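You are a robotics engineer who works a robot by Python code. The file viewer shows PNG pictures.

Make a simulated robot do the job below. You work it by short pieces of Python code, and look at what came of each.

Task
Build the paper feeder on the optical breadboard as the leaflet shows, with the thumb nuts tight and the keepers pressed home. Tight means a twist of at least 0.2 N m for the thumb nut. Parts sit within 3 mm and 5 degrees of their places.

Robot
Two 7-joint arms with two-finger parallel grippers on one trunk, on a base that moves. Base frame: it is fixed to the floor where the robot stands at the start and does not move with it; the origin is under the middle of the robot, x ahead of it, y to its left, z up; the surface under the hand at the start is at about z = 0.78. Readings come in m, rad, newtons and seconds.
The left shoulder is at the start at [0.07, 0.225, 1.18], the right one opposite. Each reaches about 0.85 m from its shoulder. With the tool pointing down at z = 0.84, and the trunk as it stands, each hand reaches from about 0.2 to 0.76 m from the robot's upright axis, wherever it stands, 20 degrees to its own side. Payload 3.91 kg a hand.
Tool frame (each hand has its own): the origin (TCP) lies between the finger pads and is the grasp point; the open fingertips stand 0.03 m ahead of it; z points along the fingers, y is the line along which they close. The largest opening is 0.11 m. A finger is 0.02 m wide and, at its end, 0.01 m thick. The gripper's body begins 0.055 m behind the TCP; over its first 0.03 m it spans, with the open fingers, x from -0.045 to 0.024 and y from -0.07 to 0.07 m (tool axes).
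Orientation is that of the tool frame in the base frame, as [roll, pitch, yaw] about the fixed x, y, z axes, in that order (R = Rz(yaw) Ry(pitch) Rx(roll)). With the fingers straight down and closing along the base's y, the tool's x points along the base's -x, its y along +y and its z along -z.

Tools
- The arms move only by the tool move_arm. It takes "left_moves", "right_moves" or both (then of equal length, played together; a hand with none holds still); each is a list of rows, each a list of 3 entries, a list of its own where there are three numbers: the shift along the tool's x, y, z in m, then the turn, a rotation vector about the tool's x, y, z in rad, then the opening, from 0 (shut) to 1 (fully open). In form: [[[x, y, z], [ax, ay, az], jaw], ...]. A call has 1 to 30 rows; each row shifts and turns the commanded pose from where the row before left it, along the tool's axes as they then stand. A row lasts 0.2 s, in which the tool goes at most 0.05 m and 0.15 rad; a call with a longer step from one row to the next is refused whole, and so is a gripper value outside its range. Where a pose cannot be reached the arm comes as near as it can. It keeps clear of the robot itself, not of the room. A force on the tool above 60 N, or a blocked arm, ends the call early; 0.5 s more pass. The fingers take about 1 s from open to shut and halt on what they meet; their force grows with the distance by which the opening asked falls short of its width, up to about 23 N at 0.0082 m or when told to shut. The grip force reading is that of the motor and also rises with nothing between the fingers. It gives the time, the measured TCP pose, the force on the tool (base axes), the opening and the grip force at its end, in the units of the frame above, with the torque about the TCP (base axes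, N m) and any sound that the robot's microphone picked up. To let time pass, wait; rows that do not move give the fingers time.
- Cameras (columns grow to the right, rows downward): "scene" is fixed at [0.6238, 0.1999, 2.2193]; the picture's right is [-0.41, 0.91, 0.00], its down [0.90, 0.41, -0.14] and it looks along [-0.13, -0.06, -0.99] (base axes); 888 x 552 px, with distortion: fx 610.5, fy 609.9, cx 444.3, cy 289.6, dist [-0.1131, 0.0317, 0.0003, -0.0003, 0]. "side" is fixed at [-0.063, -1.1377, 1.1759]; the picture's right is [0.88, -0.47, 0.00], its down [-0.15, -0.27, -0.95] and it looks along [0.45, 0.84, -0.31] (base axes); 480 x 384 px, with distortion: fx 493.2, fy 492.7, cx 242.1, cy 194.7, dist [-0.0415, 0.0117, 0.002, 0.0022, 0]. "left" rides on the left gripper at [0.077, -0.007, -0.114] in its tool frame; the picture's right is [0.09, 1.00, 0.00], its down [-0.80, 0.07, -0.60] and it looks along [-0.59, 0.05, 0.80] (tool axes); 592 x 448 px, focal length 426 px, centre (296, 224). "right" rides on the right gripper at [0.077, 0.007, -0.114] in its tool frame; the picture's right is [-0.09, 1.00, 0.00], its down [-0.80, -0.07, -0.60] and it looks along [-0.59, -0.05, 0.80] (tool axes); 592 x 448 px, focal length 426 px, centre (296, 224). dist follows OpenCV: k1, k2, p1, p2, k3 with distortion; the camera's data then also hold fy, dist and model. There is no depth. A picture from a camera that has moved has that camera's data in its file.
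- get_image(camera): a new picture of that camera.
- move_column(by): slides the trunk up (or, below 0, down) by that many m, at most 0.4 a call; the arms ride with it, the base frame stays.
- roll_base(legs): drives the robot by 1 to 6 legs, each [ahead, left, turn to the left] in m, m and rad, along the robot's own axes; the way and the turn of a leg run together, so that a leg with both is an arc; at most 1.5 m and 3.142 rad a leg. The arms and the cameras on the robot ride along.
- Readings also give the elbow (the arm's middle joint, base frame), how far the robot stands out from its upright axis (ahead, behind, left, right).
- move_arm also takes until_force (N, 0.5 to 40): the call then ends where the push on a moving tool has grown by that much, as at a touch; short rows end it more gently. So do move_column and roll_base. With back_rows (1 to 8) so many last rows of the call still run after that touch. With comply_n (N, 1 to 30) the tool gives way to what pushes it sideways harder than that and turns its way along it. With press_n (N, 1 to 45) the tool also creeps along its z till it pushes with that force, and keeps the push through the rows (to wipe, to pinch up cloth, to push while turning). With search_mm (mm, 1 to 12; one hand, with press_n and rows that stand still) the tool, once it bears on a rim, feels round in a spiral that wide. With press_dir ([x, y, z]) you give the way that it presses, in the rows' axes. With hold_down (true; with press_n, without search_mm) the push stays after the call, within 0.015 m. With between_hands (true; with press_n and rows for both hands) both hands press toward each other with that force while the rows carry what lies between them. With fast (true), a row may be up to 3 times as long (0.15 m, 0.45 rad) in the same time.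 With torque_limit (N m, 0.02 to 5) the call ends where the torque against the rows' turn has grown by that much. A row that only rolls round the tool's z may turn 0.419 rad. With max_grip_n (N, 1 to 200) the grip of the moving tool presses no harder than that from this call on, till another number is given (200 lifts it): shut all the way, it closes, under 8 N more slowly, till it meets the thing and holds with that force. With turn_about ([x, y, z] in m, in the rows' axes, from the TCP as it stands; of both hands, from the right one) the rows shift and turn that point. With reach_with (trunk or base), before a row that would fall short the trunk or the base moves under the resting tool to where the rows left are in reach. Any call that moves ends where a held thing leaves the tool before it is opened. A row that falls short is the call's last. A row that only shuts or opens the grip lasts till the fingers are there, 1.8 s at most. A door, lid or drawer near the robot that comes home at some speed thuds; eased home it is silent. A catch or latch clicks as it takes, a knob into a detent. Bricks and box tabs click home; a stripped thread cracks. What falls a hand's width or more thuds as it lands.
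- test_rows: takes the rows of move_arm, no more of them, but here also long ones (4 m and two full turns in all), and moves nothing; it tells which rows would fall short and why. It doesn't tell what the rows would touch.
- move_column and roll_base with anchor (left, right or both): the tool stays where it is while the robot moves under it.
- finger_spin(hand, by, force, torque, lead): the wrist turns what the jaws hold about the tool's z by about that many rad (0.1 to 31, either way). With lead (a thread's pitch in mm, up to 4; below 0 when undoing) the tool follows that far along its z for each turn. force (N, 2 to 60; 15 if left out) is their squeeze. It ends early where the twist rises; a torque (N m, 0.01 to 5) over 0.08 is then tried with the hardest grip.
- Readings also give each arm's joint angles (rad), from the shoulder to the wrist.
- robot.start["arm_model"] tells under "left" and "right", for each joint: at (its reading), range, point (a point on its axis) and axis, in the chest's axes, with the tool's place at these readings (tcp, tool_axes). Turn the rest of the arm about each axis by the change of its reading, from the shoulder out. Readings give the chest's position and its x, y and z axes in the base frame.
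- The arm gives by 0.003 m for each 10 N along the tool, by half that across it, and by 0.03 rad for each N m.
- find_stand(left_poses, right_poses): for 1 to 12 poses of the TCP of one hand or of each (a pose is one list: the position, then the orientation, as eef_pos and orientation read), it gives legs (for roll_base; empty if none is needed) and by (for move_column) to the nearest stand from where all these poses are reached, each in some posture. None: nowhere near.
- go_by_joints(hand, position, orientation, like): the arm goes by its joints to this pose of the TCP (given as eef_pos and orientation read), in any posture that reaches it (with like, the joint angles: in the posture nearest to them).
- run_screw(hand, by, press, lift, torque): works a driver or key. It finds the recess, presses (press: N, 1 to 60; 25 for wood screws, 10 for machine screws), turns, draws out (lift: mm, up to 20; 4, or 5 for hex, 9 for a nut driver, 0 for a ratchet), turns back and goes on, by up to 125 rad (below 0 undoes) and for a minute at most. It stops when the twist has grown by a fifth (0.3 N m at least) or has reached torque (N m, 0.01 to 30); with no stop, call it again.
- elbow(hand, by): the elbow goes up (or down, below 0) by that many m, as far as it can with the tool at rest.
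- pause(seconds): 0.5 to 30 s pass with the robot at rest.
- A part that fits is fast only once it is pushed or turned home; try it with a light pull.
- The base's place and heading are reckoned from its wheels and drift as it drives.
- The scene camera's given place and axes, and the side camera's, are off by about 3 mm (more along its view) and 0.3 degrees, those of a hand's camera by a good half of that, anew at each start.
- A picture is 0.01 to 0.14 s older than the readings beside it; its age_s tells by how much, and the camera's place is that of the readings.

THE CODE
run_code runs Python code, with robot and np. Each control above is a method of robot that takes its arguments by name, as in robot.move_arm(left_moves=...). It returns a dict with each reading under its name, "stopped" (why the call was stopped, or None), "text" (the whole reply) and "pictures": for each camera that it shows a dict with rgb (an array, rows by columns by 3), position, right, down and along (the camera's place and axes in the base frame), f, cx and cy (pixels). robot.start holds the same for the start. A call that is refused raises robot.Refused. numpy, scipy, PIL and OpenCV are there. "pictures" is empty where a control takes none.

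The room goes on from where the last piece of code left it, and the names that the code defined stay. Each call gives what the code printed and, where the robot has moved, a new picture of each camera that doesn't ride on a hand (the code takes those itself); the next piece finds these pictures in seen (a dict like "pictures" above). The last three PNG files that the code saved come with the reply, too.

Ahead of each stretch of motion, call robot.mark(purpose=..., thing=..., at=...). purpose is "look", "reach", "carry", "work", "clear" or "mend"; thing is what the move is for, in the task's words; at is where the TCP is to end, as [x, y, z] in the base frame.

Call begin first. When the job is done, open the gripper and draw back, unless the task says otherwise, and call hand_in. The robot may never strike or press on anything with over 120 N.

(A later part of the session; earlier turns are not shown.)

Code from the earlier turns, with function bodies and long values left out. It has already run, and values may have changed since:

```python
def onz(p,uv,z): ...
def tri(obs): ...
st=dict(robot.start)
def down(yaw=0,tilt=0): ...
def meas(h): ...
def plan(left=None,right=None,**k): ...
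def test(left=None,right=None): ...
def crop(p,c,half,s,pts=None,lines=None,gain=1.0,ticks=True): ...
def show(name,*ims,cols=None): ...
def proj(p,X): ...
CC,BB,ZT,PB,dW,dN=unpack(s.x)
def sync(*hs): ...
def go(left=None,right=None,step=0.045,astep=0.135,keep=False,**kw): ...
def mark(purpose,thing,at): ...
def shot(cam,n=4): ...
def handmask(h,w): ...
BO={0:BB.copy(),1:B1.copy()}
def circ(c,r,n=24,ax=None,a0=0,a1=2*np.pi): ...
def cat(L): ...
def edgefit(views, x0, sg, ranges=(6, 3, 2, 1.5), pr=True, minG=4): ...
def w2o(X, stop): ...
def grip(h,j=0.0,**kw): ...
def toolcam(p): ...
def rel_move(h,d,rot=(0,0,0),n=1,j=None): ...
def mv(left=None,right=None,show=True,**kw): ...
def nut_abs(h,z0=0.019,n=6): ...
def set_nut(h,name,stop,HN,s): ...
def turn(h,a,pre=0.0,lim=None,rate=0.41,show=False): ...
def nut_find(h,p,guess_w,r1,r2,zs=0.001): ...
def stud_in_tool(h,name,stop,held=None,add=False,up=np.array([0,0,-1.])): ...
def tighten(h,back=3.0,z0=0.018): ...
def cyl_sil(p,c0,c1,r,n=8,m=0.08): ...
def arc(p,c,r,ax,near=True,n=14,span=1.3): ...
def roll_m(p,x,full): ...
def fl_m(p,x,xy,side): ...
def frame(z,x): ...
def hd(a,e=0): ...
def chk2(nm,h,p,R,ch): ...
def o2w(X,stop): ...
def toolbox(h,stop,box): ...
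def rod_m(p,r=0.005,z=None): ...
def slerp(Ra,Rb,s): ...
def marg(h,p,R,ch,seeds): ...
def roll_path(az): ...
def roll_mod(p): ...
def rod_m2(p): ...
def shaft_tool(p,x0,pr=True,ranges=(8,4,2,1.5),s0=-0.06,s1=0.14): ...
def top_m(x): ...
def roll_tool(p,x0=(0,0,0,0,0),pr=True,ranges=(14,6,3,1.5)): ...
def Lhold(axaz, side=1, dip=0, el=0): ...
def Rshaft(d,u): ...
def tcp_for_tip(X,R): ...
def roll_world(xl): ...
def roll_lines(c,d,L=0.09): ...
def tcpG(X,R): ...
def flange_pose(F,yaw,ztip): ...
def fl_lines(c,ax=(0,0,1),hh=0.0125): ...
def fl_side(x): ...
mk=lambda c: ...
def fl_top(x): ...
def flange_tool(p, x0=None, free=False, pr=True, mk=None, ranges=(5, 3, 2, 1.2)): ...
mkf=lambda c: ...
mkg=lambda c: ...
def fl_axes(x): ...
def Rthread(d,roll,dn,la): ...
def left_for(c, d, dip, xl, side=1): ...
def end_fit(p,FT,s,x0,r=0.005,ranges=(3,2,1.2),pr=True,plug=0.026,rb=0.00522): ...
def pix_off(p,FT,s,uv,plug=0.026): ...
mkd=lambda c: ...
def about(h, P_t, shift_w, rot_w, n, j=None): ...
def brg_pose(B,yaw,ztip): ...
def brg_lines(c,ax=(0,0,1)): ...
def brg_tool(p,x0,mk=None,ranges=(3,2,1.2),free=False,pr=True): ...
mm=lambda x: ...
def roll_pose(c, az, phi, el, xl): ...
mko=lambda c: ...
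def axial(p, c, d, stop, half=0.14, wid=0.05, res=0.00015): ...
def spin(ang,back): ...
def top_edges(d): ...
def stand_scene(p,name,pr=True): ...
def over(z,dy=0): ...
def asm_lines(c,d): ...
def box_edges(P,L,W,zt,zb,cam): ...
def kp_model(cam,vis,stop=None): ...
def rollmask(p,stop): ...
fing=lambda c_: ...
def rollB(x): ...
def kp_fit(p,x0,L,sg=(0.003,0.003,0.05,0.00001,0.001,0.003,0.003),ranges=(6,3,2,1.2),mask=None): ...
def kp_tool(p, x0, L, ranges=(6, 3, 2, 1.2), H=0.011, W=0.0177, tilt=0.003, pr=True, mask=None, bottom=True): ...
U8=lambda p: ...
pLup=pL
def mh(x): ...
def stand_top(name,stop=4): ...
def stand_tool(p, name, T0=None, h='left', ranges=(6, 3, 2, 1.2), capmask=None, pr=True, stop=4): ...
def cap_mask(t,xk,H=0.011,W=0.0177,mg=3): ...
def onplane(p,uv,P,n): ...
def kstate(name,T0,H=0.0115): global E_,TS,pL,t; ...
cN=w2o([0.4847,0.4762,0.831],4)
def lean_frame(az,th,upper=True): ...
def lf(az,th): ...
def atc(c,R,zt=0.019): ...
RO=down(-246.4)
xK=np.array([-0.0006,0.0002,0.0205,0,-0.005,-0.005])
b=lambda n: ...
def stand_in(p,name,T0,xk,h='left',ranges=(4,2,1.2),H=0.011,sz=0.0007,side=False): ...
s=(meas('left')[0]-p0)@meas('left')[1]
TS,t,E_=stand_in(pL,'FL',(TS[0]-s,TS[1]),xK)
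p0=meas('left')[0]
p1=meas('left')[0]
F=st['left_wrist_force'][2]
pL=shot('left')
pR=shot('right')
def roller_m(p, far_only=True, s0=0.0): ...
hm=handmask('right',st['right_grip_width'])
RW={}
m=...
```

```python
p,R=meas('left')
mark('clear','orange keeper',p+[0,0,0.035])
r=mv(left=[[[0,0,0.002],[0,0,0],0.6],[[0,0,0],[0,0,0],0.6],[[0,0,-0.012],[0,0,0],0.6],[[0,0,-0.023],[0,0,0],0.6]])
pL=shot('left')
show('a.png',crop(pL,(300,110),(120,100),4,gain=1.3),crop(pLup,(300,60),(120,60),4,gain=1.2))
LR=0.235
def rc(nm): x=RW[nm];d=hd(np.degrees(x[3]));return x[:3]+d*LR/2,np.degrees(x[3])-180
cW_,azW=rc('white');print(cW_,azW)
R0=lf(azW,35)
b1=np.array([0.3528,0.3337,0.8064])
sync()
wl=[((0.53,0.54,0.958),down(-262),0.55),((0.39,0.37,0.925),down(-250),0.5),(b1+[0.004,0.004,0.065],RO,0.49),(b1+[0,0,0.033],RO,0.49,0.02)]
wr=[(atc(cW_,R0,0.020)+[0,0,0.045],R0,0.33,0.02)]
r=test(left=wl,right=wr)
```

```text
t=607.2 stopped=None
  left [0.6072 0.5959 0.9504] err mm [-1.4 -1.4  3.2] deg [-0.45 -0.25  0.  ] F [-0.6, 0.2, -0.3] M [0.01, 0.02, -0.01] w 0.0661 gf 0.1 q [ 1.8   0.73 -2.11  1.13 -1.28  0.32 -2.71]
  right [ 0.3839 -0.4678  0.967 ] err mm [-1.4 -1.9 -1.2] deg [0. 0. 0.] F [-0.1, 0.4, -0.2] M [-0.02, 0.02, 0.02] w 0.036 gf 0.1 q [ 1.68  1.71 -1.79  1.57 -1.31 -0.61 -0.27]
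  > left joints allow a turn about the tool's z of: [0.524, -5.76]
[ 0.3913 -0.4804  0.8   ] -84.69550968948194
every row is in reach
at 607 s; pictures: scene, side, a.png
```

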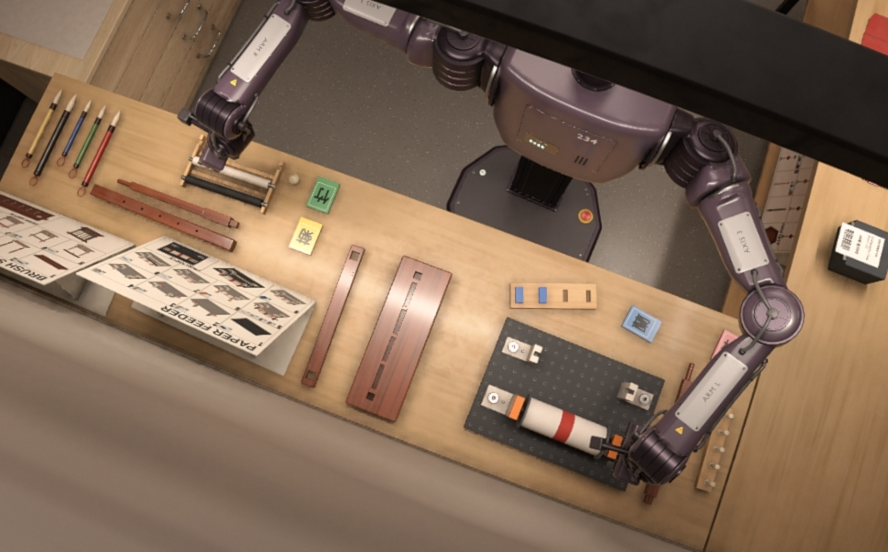

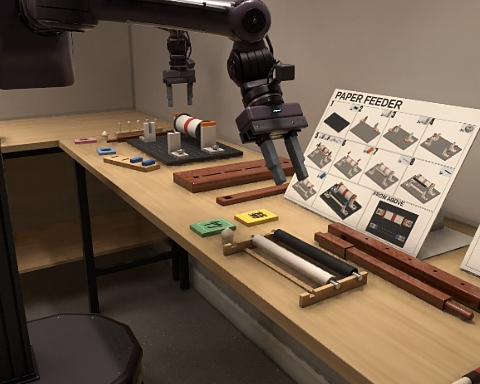

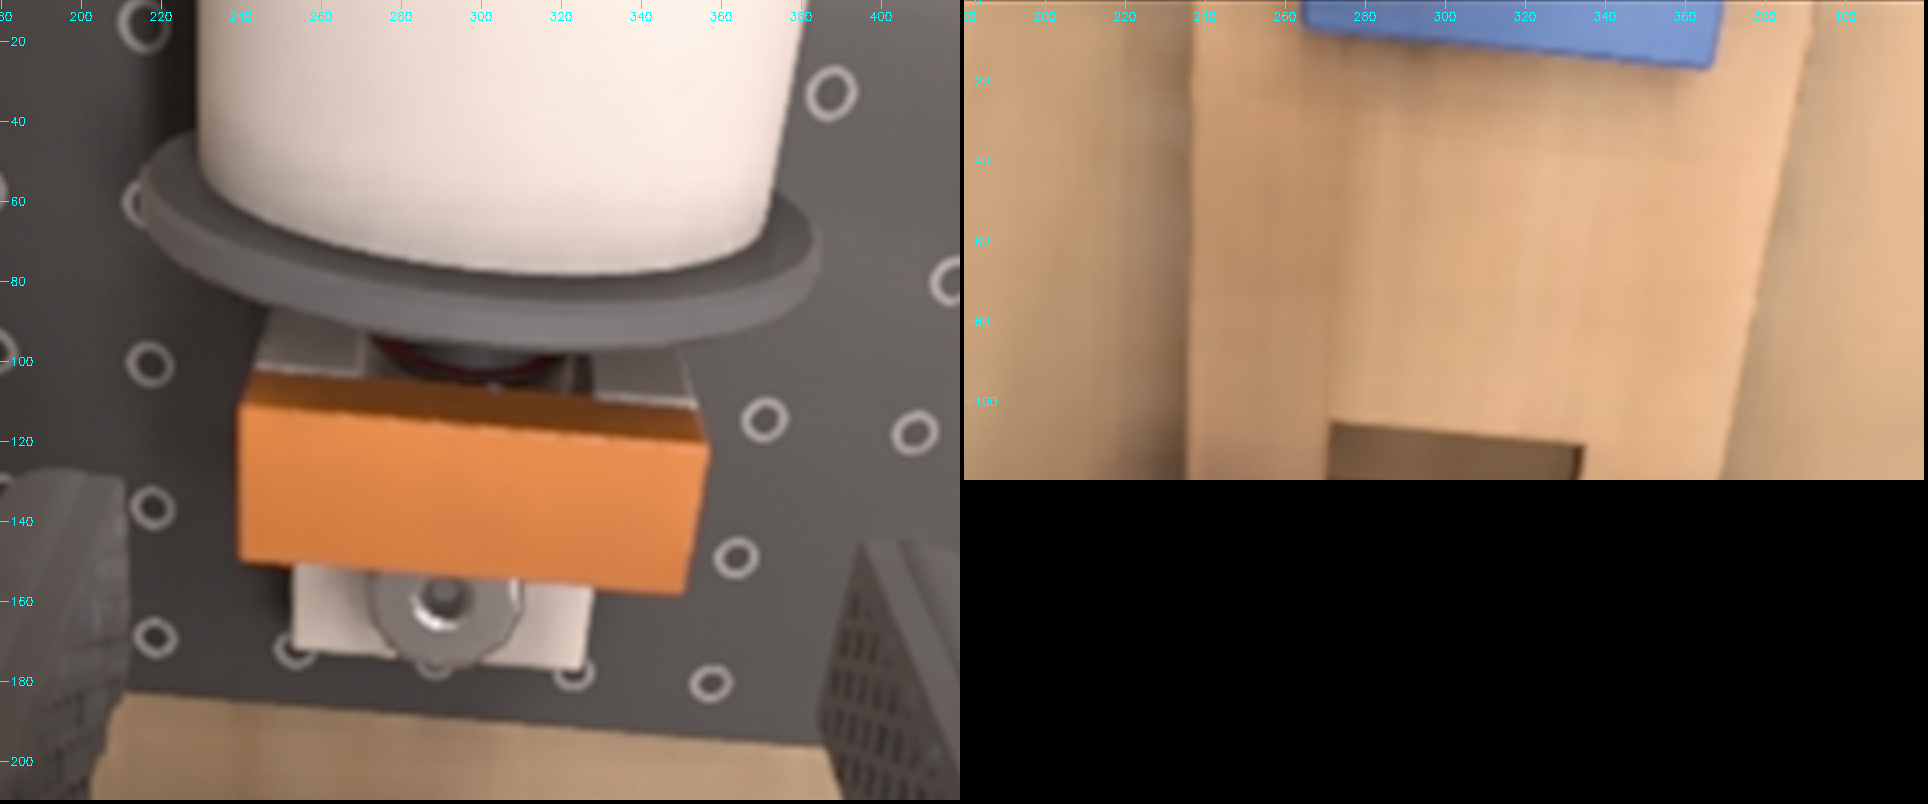

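```python
A=onz(pLup,(264.5,7.5),0.8064);B=onz(pLup,(367,17.5),0.8064);print(A,B,np.linalg.norm(A-B),np.degrees(np.arctan2(*(A-B)[[1,0]])))
b1=(A+B)/2+RO[:,0]*0.00885;print(b1)
wl=[((0.53,0.54,0.958),down(-262),0.55),((0.39,0.37,0.925),down(-250),0.5),(b1+[0.004,0.004,0.065],RO,0.49),(b1+[0,0,0.033],RO,0.49,0.02)]
wr=[(atc(cW_,R0,0.020)+[0,0,0.045],R0,0.33,0.011)]
mark('reach','white roller',atc(cW_,R0,0.020))
r=go(left=wl,right=wr)
pL=shot('left');pR=shot('right')
p,R=meas('left'); x0=np.r_[(b1-p)@R,0,0,0]
xt,t,m=kp_tool(pL,x0,0.0374); print(np.round(xt[:3]*1e3,2),np.degrees(xt[3:]))
show('a.png',crop(t,(300,150),(130,80),4,pts=m(xt)[0],gain=1.3))
mr=roller_m(pR)
show('b.png',crop(pR,(296,140),(200,140),3,pts=mr(RW['white']*[1,1,1,1,1.075,1,1])[0],gain=1.1))
```

```text
[0.3669 0.3485 0.8064] [0.3326 0.3332 0.8064] 0.037523944096684095 23.968417367592288
[0.3533 0.3327 0.8064]
t=611.1 stopped=None
  left [0.3546 0.3332 0.838 ] err mm [ 1.3  0.5 -1.4] deg [ 0.33  0.11 -0.41] F [0.2, 0.4, 1.0] M [-0.01, -0.02, -0.01] w 0.0547 gf 0.0 q [ 1.56  0.55 -2.07  2.09 -1.13 -0.25 -1.26]
  right [ 0.3919 -0.4706  0.8605] err mm [ 1.7 -1.6 -0.9] deg [ 0.04  0.08 -0.27] F [0.1, -0.2, -0.3] M [0.0, 0.01, -0.02] w 0.036 gf 0.0 q [ 1.47  1.56 -1.96  1.43 -0.95 -0.53 -0.22]
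  > left joints allow a turn about the tool's z of: [1.92, -4.363]
  > right joints allow a turn about the tool's z of: [3.142, -2.793]
edges [76] med |r| 0.20 px sd [0.12 0.05 0.24 2.97 5.28 2.84]
[ 1.83  1.54 30.48] [-0.009  -0.3062 -0.7417]
at 611 s; pictures: scene, side, a.png, b.png
```

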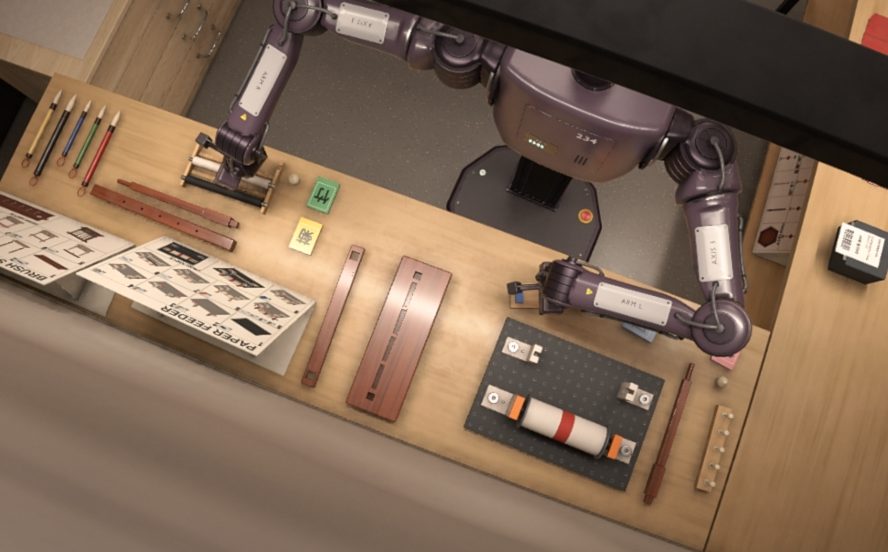

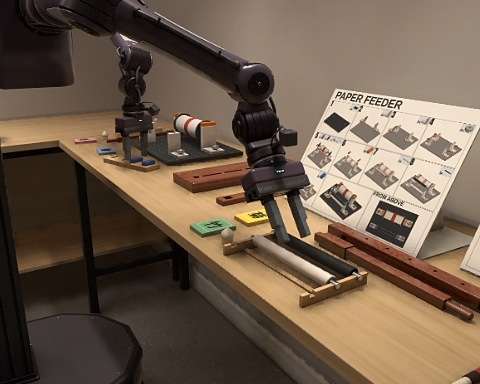

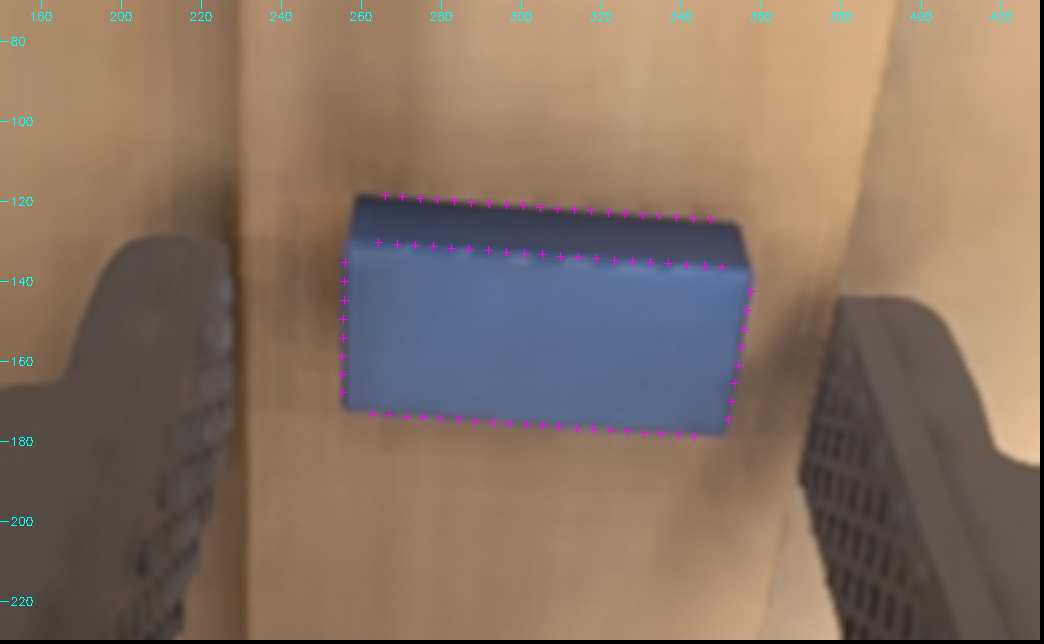

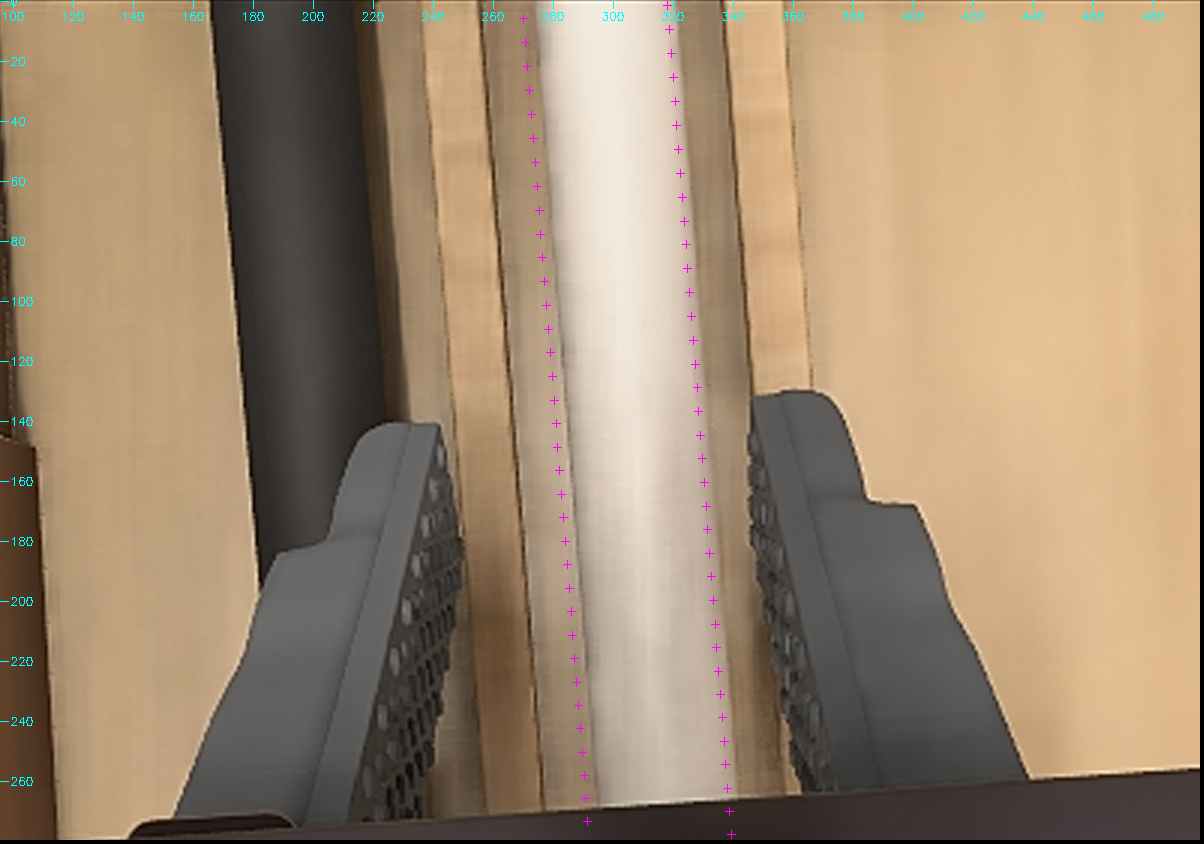

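```python
def pair_fit(p,c0,az0,offs=(0,0.0499),rs=(0.0106,0.011),sz=0.004):
    hm=handmask('right',st['right_grip_width'])
    def m(x):
        d=hd(az0+np.degrees(x[2]));n=np.cross([0,0,1.],d);c=np.array(c0)+n*x[0]+[0,0,x[1]];L=[]
        for i,o in enumerate(offs): L+=cyl_sil(p,c+n*o-d*0.06,c+n*o+d*0.10,x[3+i],n=50,m=0.01)
        return cat(L)
    x=edgefit([(p,m,hm)],[0,0,0,*rs],[0.003,sz,0.02]+[0.0003]*len(rs),ranges=(6,3,2,1.2))
    d=hd(az0+np.degrees(x[2]));n=np.cross([0,0,1.],d);return np.array(c0)+n*x[0]+[0,0,x[1]],az0+np.degrees(x[2]),x,m
c1,az1,x,m2=pair_fit(pR,cW_,azW);print(c1,az1,np.round(x*1e3,2))
p,R=meas('right');print('tool az',np.degrees(np.arctan2(-R[0,1],R[1,1])),'y_t z',R[2,1],'centre in tool',(c1-p)@R)
# rails: height from their known spacing is not needed; take their edges on z=0.786
for uv in [(238,10),(257,10),(337.5,10),(357.5,10)]:
    X=onz(pR,uv,c1[2]-0.014);print(np.round((X-c1)@np.cross([0,0,1.],hd(az1))*1e3,1),end=' ')
show('b.png',crop(pR,(296,140),(200,140),3,pts=m2(x)[0],gain=1.1))
```

```text
edges [106] med |r| 0.21 px sd [0.04 0.19 0.74 0.03 0.03]
[ 0.3895 -0.4805  0.7994] -84.6187161228713 [-1.72 -0.59  1.34 10.52 10.84]
tool az 95.03537924202008 y_t z 0.0013054148061141801 centre in tool [-0.0271  0.0031  0.0556]
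29.7 20.3 -19.1 -28.8
at 611 s; pictures: b.png
```

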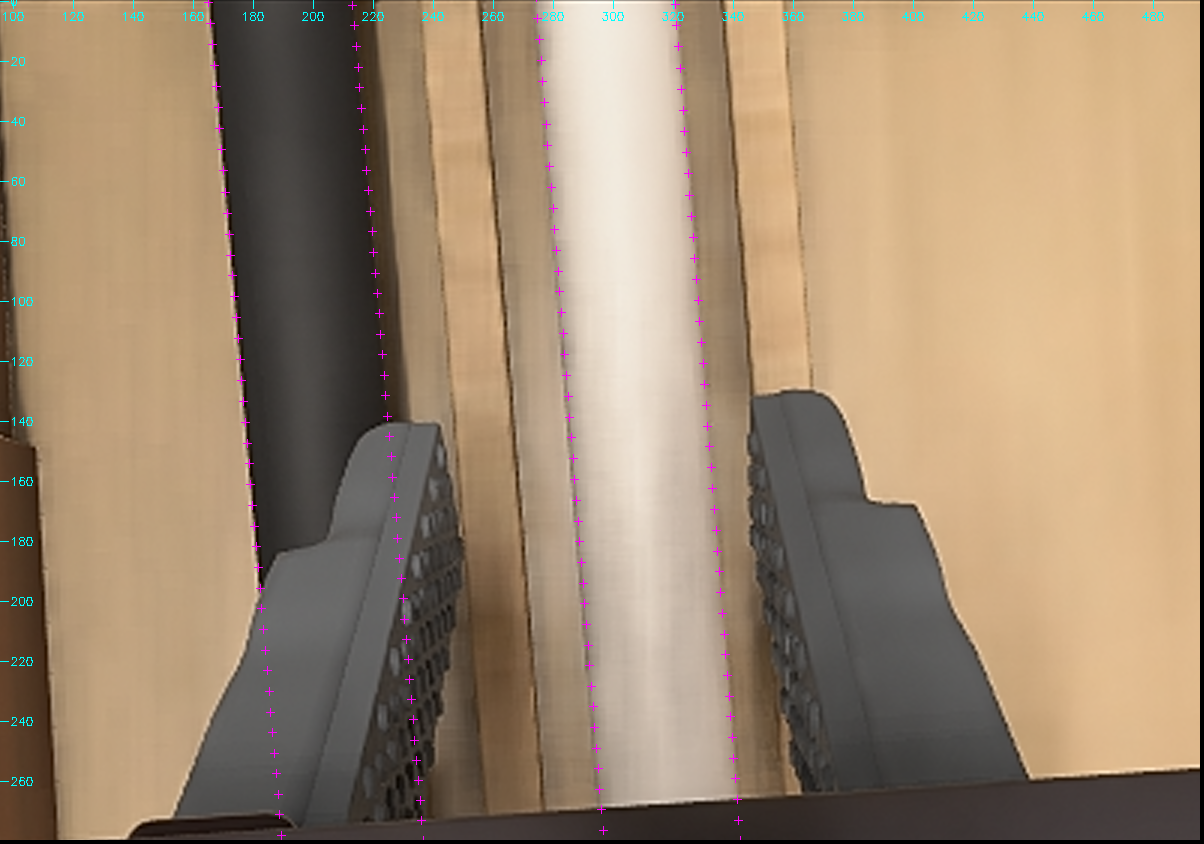

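```python
p,R=meas('right'); s=(c1-p)@R-[0,0,0.020]+np.array([0,0,0.0008])@R
lat=np.array([0,s[1],0]); v=s-lat
rows=[[list(lat+v*0.3),[0,0,-0.005],0.33],[list(v*0.3),[0,0,0],0.33],[list(v*0.25),[0,0,0],0.32],[list(v*0.15),[0,0,0],0.30]]
rl=[[[xt[0]+0.0003,xt[1],0.004],[0,0,-0.012],0.48],[[0,0,0.004],[0,0,0],0.46],[[0,0,xt[2]-0.0205-0.008],[0,0,0],0.44]]
r=mv(left=rl,right=rows,until_force=5)
pL=shot('left');pR=shot('right')
x1,t,m=kp_tool(pL,np.array([0,0,0.0205,0,0,0]),0.0374); print(np.round(x1[:3]*1e3,2),np.degrees(x1[3:]))
c2,az2,x,m2=pair_fit(pR,c1,az1,sz=0.002);print(c2,az2,np.round(x*1e3,2))
p,R=meas('right');print('tool az',np.degrees(np.arctan2(-R[0,1],R[1,1])),'centre in tool',(c2-p)@R)
show('a.png',crop(t,(300,150),(110,70),4,pts=m(x1)[0],gain=1.3))
show('b.png',crop(pR,(296,140),(200,140),3,pts=m2(x)[0],gain=1.1))
```

```text
t=613.5 stopped=None
  left [0.3522 0.3312 0.8272] err mm [-1.8  0.5 -0.8] deg [-0.26 -0.55  0.4 ] F [0.4, -0.9, 0.5] M [0.01, 0.03, 0.0] w 0.0485 gf 0.0 q [ 1.55  0.53 -2.1   2.08 -1.09 -0.28 -1.24]
  right [ 0.3865 -0.4642  0.8175] err mm [-2.   4.9  0.9] deg [-0.04 -0.17  0.22] F [-0.4, 0.1, 0.9] M [-0.05, 0.0, 0.03] w 0.033 gf 0.1 q [ 1.37  1.49 -2.02  1.39 -0.83 -0.51 -0.17]
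  > left joints allow a turn about the tool's z of: [1.92, -4.363]
  > right joints allow a turn about the tool's z of: [3.142, -2.793]
edges [73] med |r| 0.19 px sd [0.14 0.06 0.26 2.95 4.88 2.74]
[-0.16 -0.91 19.96] [ 0.0062 -1.3901  0.7218]
edges [93] med |r| 0.26 px sd [0.04 0.15 0.92 0.04 0.03]
[ 0.3915 -0.4804  0.7988] -84.66524587088571 [ 1.92 -0.63 -0.81 10.86 10.87]
tool az 95.49367070948354 centre in tool [ 0.0028 -0.0034  0.0248]
at 614 s; pictures: scene, side, a.png, b.png
```

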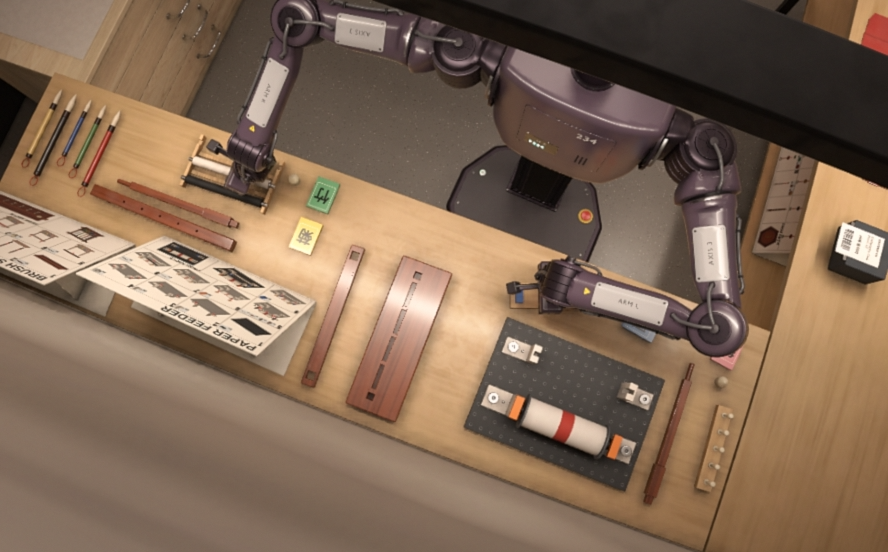

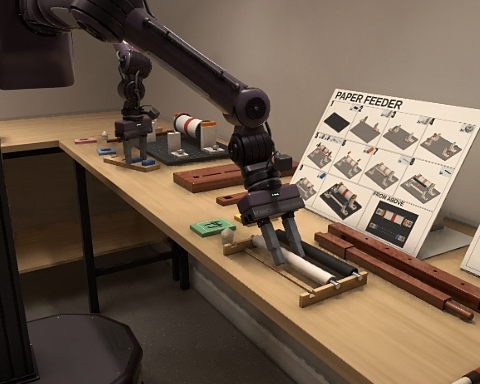

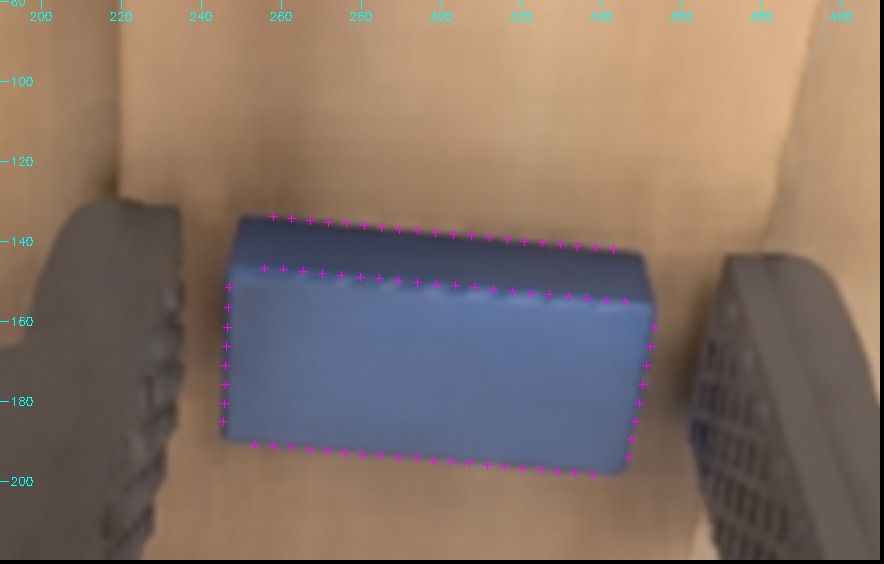

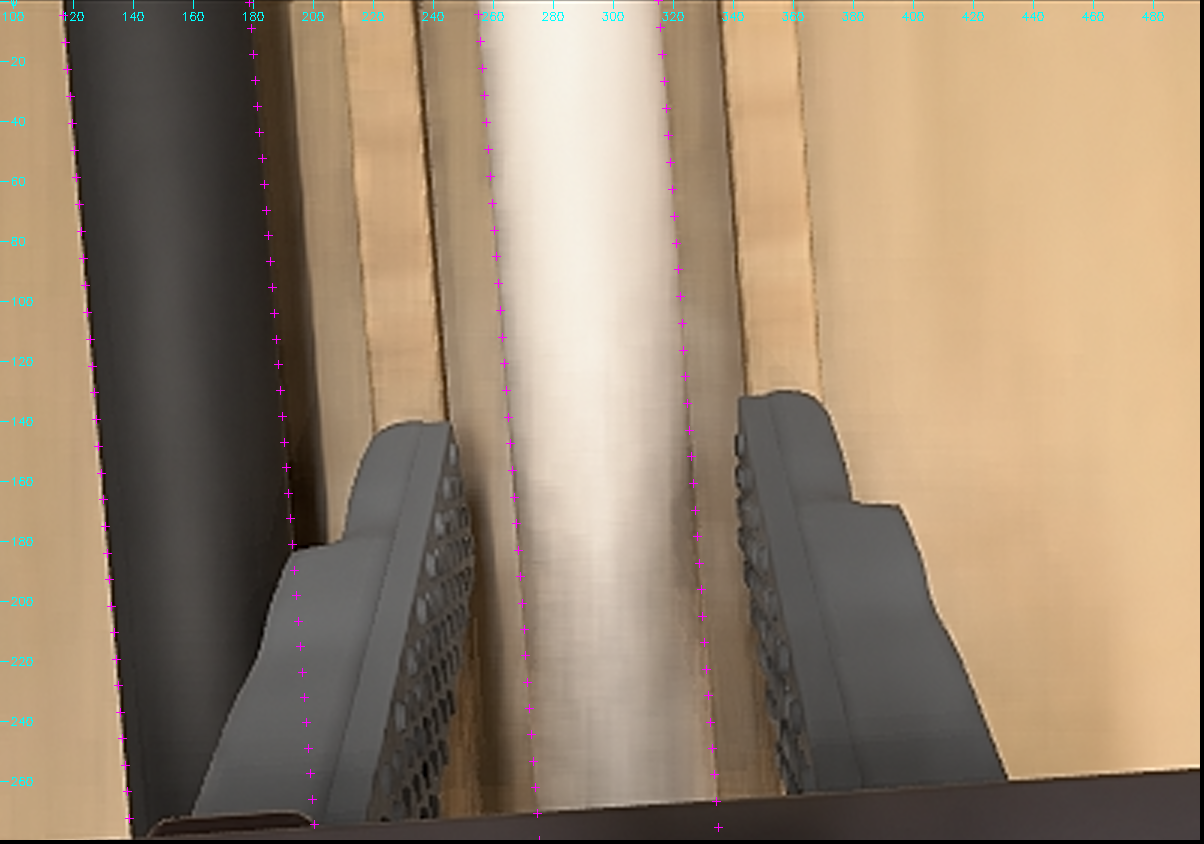

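```python
r=mv(right=[[[0.0022,-0.0028,0.0040],[0,0,0],0.29]],until_force=4)
pR=shot('right')
c2,az2,x,m2=pair_fit(pR,c2,az2,sz=0.002);print(c2,az2,np.round(x*1e3,2))
p,R=meas('right');ct=(c2-p)@R;print('tool az',np.degrees(np.arctan2(-R[0,1],R[1,1])),'centre in tool',ct,'axis crosses x_t=0 at z_t',ct[2]-ct[0]*np.tan(np.radians(35)))
```

```text
t=614.6 stopped=None
  left [0.3522 0.331  0.8272] err mm [ 0.  -0.2  0. ] deg [-0.19  0.29  0.06] F [-0.1, 0.0, -0.2] M [0.0, 0.01, 0.02] w 0.0485 gf 0.1 q [ 1.55  0.53 -2.1   2.08 -1.09 -0.28 -1.24]
  right [ 0.3914 -0.4686  0.8151] err mm [ 1.7 -0.6 -0.4] deg [-0.35  0.06 -0.07] F [0.2, 0.1, 0.8] M [0.03, -0.01, 0.03] w 0.0317 gf 0.0 q [ 1.36  1.47 -2.02  1.36 -0.82 -0.5  -0.17]
  > right joints allow a turn about the tool's z of: [3.142, -2.793]
edges [76] med |r| 0.22 px sd [0.04 0.14 1.   0.04 0.03]
[ 0.3914 -0.4804  0.7992] -84.80811789166049 [-0.07  0.42 -2.49 10.82 10.79]
tool az 95.42692125353818 centre in tool [0.0004 0.0011 0.0197] axis crosses x_t=0 at z_t 0.01949576352373604
at 615 s; pictures: scene, side
```

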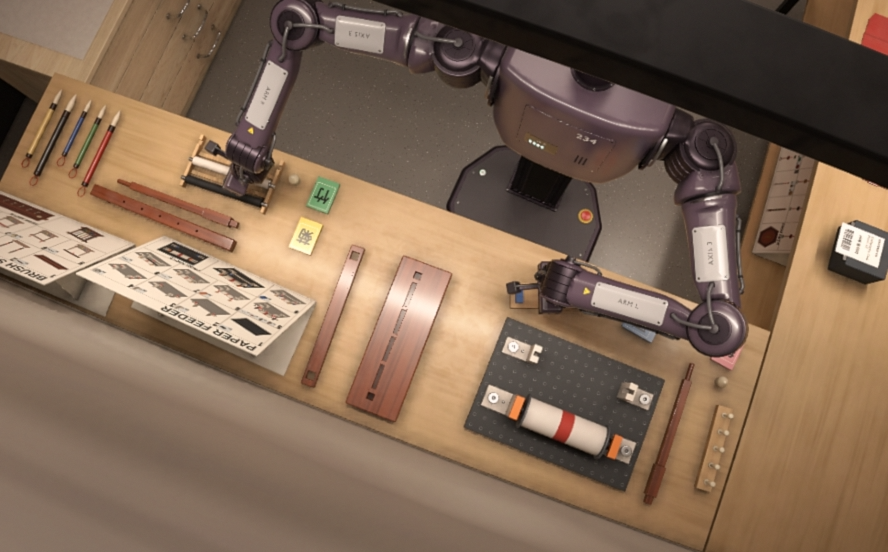

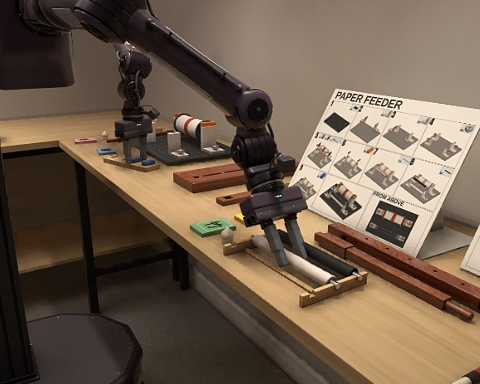

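```python
r=grip(['left','right'],0.0)
pL=shot('left');pR=shot('right')
xB,t,m=kp_tool(pL,x1*[1,0,1,0,0,0],0.0374); print(np.round(xB[:3]*1e3,2),np.degrees(xB[3:]))
p,R=meas('right'); CT=(c2-p)@R; print(CT)
pickL=meas('left')
def rl_tool(p,x0,ranges=(5,3,2,1.2),r0=0.0109,pr=True):
    # held roller in the right tool: x=(y offset, z_t where axis crosses x_t=0, yaw, lean, radius)
    t=toolcam(p['raw']);hm=handmask('right',st['right_grip_width'])
    def ax(x): return np.array([0,x[0],x[1]]),np.array([np.cos(x[3])*np.cos(x[2]),np.sin(x[2]),np.sin(x[3])*np.cos(x[2])])
    def m(x):
        a,d=ax(x);return cat(cyl_sil(t,a-d*0.02,a+d*0.07,x[4],n=50,m=0.01))
    x=edgefit([(t,m,hm)],x0,[0.002,0.002,0.02,0.02,0.0001],ranges=ranges,pr=pr)
    if pr: print('roller in tool: y %.2f z %.2f yaw %.2f lean %.2f r %.2f'%(x[0]*1e3,x[1]*1e3,np.degrees(x[2]),np.degrees(x[3]),x[4]*1e3))
    return x,t,m,ax(x)
xr,t2,m2,AX=rl_tool(pR,[0,0.0195,0,np.radians(35),0.0109])
if st['right_grip_width']>0.017 and st['left_grip_width']>0.032:
    mark('carry','white roller',atc(cN,lf(92.4,35),0.020))
    up=np.array([0,0,1.])@R
    r=mv(left=rel_move('left',[0,0,-0.035],n=4),right=[[list(up*d),[0,0,0],0.0] for d in(0.004,0.008,0.016,0.025)])
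    pL=shot('left');pR=shot('right');pLb=pL
    xr,t2,m2,AX=rl_tool(pR,xr)
    show('a.png',crop(pL,(300,150),(110,90),4,gain=1.3),crop(t2,(296,140),(120,140),3,pts=m2(xr)[0],gain=1.1))
```

```text
t=615.9 stopped=None
  left [0.3518 0.3311 0.8272] err mm [-0.4 -0.1  0. ] deg [ 0.14  0.38 -0.06] F [-0.4, 0.3, -0.1] M [-0.01, 0.01, -0.01] w 0.0371 gf 22.9 q [ 1.55  0.53 -2.1   2.08 -1.1  -0.27 -1.24]
  right [ 0.3905 -0.4697  0.816 ] err mm [ 0.8 -1.7  0.5] deg [-0.24  0.12 -0.1 ] F [-0.7, -0.7, -0.8] M [-0.07, 0.0, -0.07] w 0.0212 gf 23.3 q [ 1.36  1.47 -2.02  1.36 -0.82 -0.5  -0.18]
  > left joints allow a turn about the tool's z of: [1.92, -4.363]
  > right joints allow a turn about the tool's z of: [3.142, -2.793]
edges [70] med |r| 0.18 px sd [0.17 0.06 0.32 3.09 4.96 2.93]
[-0.35  0.4  19.95] [ 0.0272 -1.3579 -0.1723]
[-0.0009  0.0001  0.0199]
edges [48] med |r| 0.23 px sd [ 0.14  2.49  3.14 34.31  0.11]
roller in tool: y -0.02 z 27.71 yaw 0.11 lean 32.78 r 10.88
t=617.2 stopped=None
  left [0.3521 0.3316 0.8618] err mm [ 0.3  0.6 -0.4] deg [0. 0. 0.] F [0.8, 0.6, -0.2] M [0.01, -0.02, 0.01] w 0.0371 gf 23.0 q [ 1.62  0.56 -2.05  2.15 -1.17 -0.21 -1.18]
  right [ 0.391  -0.4692  0.8664] err mm [ 0.5  0.5 -2.6] deg [0. 0. 0.] F [0.5, -0.7, -2.5] M [-0.03, 0.0, 0.02] w 0.0212 gf 22.4 q [ 1.44  1.57 -1.92  1.45 -0.97 -0.55 -0.23]
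  > left joints allow a turn about the tool's z of: [1.92, -4.189]
  > right joints allow a turn about the tool's z of: [3.142, -2.618]
edges [45] med |r| 0.21 px sd [ 0.11  1.91  2.23 16.63  0.1 ]
roller in tool: y -0.56 z 17.56 yaw 0.47 lean 32.61 r 10.89
at 617 s; pictures: scene, side, a.png
```

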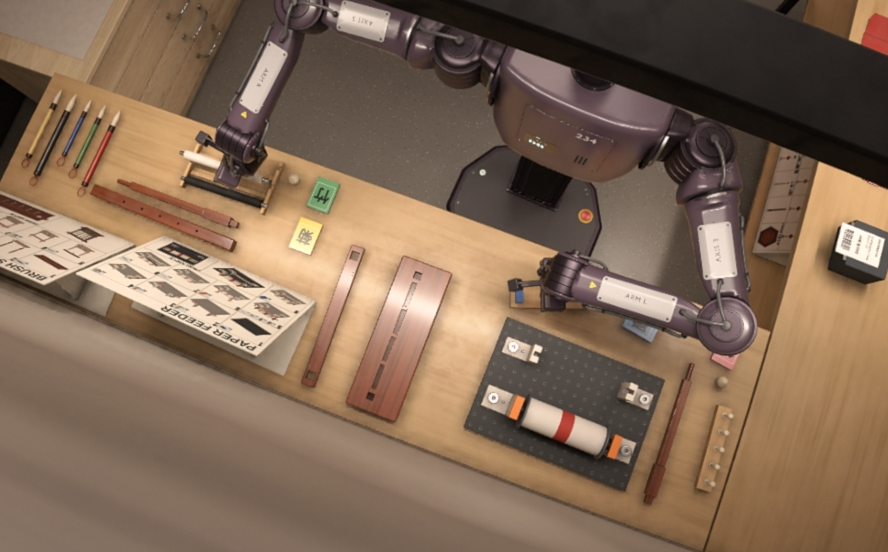

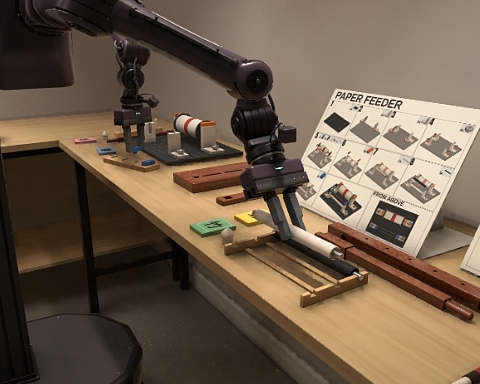

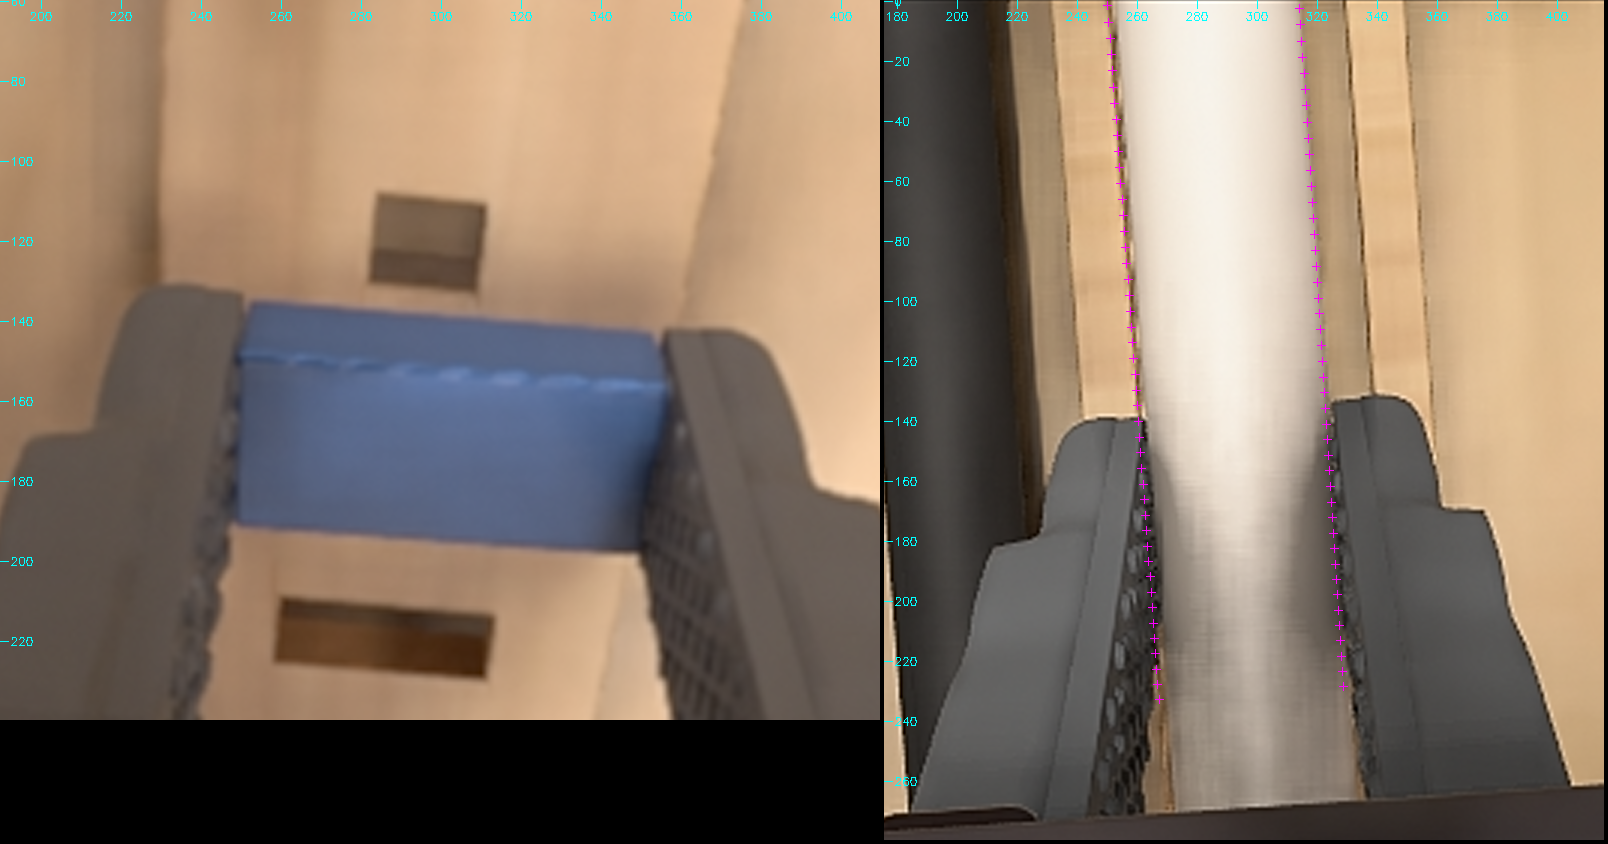

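```python
pD=shot('side');pS=shot('scene')
def rol_ends(h='right',ct=None,th=35):
    p,R=meas(h);c=p+R@(CT if ct is None else ct);d=R@np.array([np.cos(np.radians(th)),0,np.sin(np.radians(th))]);return c,d
c,d=rol_ends();print(c,d)
ends=[o2w(c+d*s*LR/2,4) for s in(-1,1)]
show('a.png',crop(pD,proj(pD,o2w(c,4)),(75,55),7,pts=ends+[o2w(w2o(e,4)-[0,0,0.0504],4) for e in ends],gain=1.2))
cN=w2o([0.4847,0.4762,0.831],4);azN=92.4+np.degrees(BO[4][3]-BB[3]);print(cN,azN)
R1=lf(azN,35);RLo=lf(azN-180,25)
def at2(c,R): return np.array(c,float)-R@CT
sync()
wr=[(at2([0.40,-0.45,0.925],lf(-78,35)),lf(-78,35),0.0),(at2([0.48,-0.24,0.95],lf(-38,35)),lf(-38,35),0.0),(at2([0.54,0.05,0.95],lf(15,35)),lf(15,35),0.0),(at2([0.52,0.33,0.95],lf(68,35)),lf(68,35),0.0),
    (at2([cN[0],cN[1]-0.015,0.935],R1),R1,0.0,0.035),(at2([cN[0],cN[1],0.902],R1),R1,0.0,0.015)]
wl=[((0.37,0.40,0.93),down(-252),0.0),((0.43,0.58,0.975),lf(azN-180+5,12),0.0),((0.481,0.668,0.975),RLo,0.0,0.03)]
r=test(left=wl,right=wr)
PS=plan(wl,wr);print(len(PS['right']))
for (p,R,j) in PS['right'][::3]:
    c=p+R@CT;d=R@hd(0,0)*0+R@np.array([np.cos(np.radians(35)),0,np.sin(np.radians(35))]);print(np.round(c-d*LR/2,3),np.round(c+d*LR/2,3))
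```

```text
[ 0.3919 -0.4799  0.8496] [ 0.094  -0.9956  0.0041]
[0.4881 0.4793 0.8309] 92.3486087814162
every row is in reach
29
[ 0.378 -0.349  0.887] [ 0.414 -0.581  0.888]
[ 0.377 -0.274  0.933] [ 0.477 -0.487  0.933]
[ 0.383 -0.193  0.946] [ 0.55  -0.358  0.946]
[ 0.39  -0.112  0.95 ] [ 0.606 -0.203  0.95 ]
[ 0.406 -0.033  0.95 ] [ 0.641 -0.033  0.95 ]
[0.429 0.045 0.95 ] [0.646 0.135 0.95 ]
[0.447 0.127 0.95 ] [0.612 0.294 0.95 ]
[0.476 0.221 0.95 ] [0.564 0.439 0.95 ]
[0.488 0.314 0.939] [0.504 0.548 0.939]
[0.493 0.357 0.913] [0.483 0.592 0.913]
at 617 s; pictures: scene, side, a.png
```

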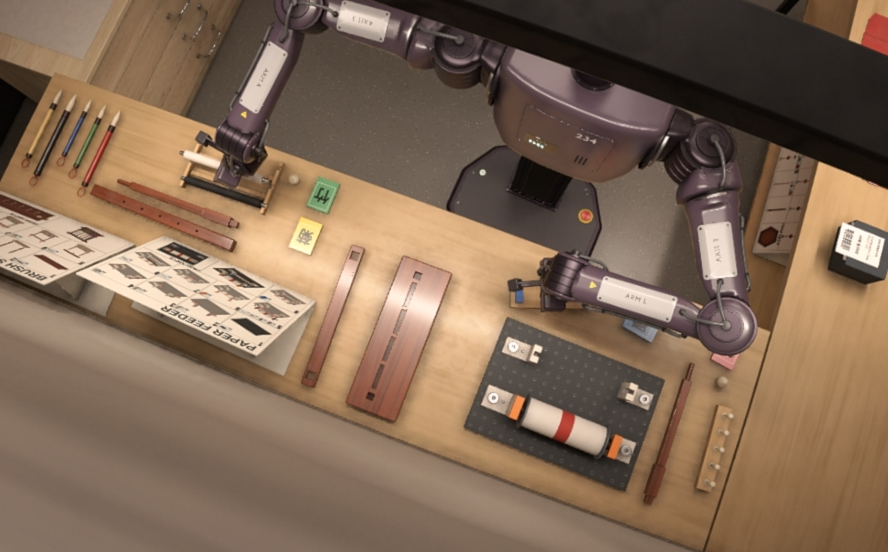

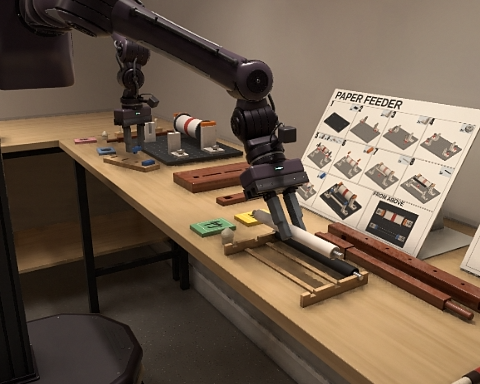

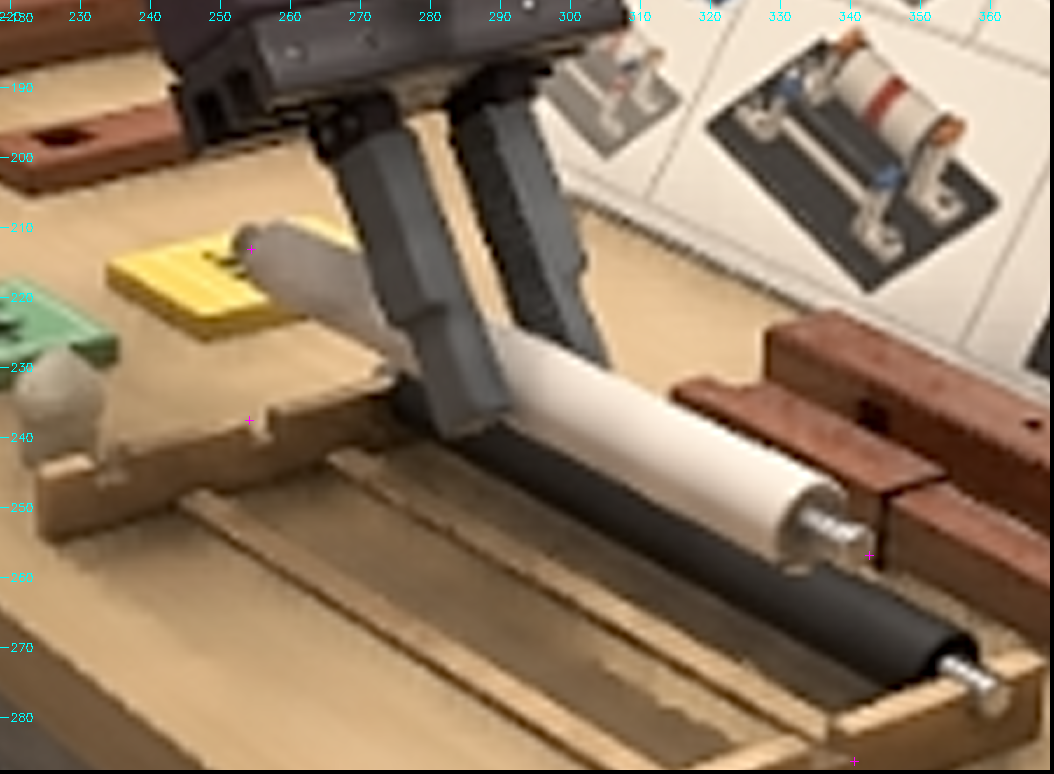

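```python
print('leaflet bottom',onz(pS,(313,302),0.781),onz(pS,(145,238),0.781),'top corner',tri([(pS,(258,355)),(pD,(331,89))]))
wr=[(at2([0.398,-0.45,0.925],lf(-78,35)),lf(-78,35),0.0),(at2([0.455,-0.24,0.95],lf(-38,35)),lf(-38,35),0.0),(at2([0.52,0.05,0.95],lf(15,35)),lf(15,35),0.0),(at2([0.515,0.33,0.95],lf(68,35)),lf(68,35),0.0),
    (at2([cN[0],cN[1]-0.015,0.935],R1),R1,0.0,0.035),(at2([cN[0],cN[1],0.902],R1),R1,0.0,0.015)]
sync();r=test(left=wl,right=wr)
if 'every row' in r['text']:
    r=go(left=wl,right=wr)
    pL=shot('left');pR=shot('right');pS=shot('scene')
    show('a.png',U8(pL),U8(pR))
    c,d=rol_ends()
    show('b.png',axial(pS,np.array([cN[0],cN[1],0.885]),hd(azN),4,half=0.15,wid=0.04,res=0.00018))
```

```text
leaflet bottom [ 0.5878 -0.1586  0.781 ] [ 0.6196 -0.6149  0.781 ] top corner (array([ 0.7279, -0.1416,  1.0468]), [0.0047, 0.0047])
every row is in reach
t=624.1 stopped=None
  left [0.4816 0.6696 0.9744] err mm [ 0.6  1.6 -0.6] deg [ 0.14 -0.13 -0.06] F [-0.4, 0.2, 0.4] M [0.02, 0.0, -0.01] w 0.0371 gf 22.7 q [ 1.97  1.3  -2.13  1.4  -1.35  0.56 -3.  ]
  right [0.4866 0.4683 0.9217] err mm [-1.9 -0.4  2.9] deg [-0.1  -0.27  0.06] F [0.5, -0.8, -0.9] M [-0.02, 0.02, 0.03] w 0.0212 gf 22.6 q [ 1.52 -0.1  -1.84  1.23 -0.7   0.17 -1.77]
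  > left joints allow a turn about the tool's z of: [0.0, -5.934]
  > right joints allow a turn about the tool's z of: [4.538, -1.745]
at 624 s; pictures: scene, side, a.png, b.png
```

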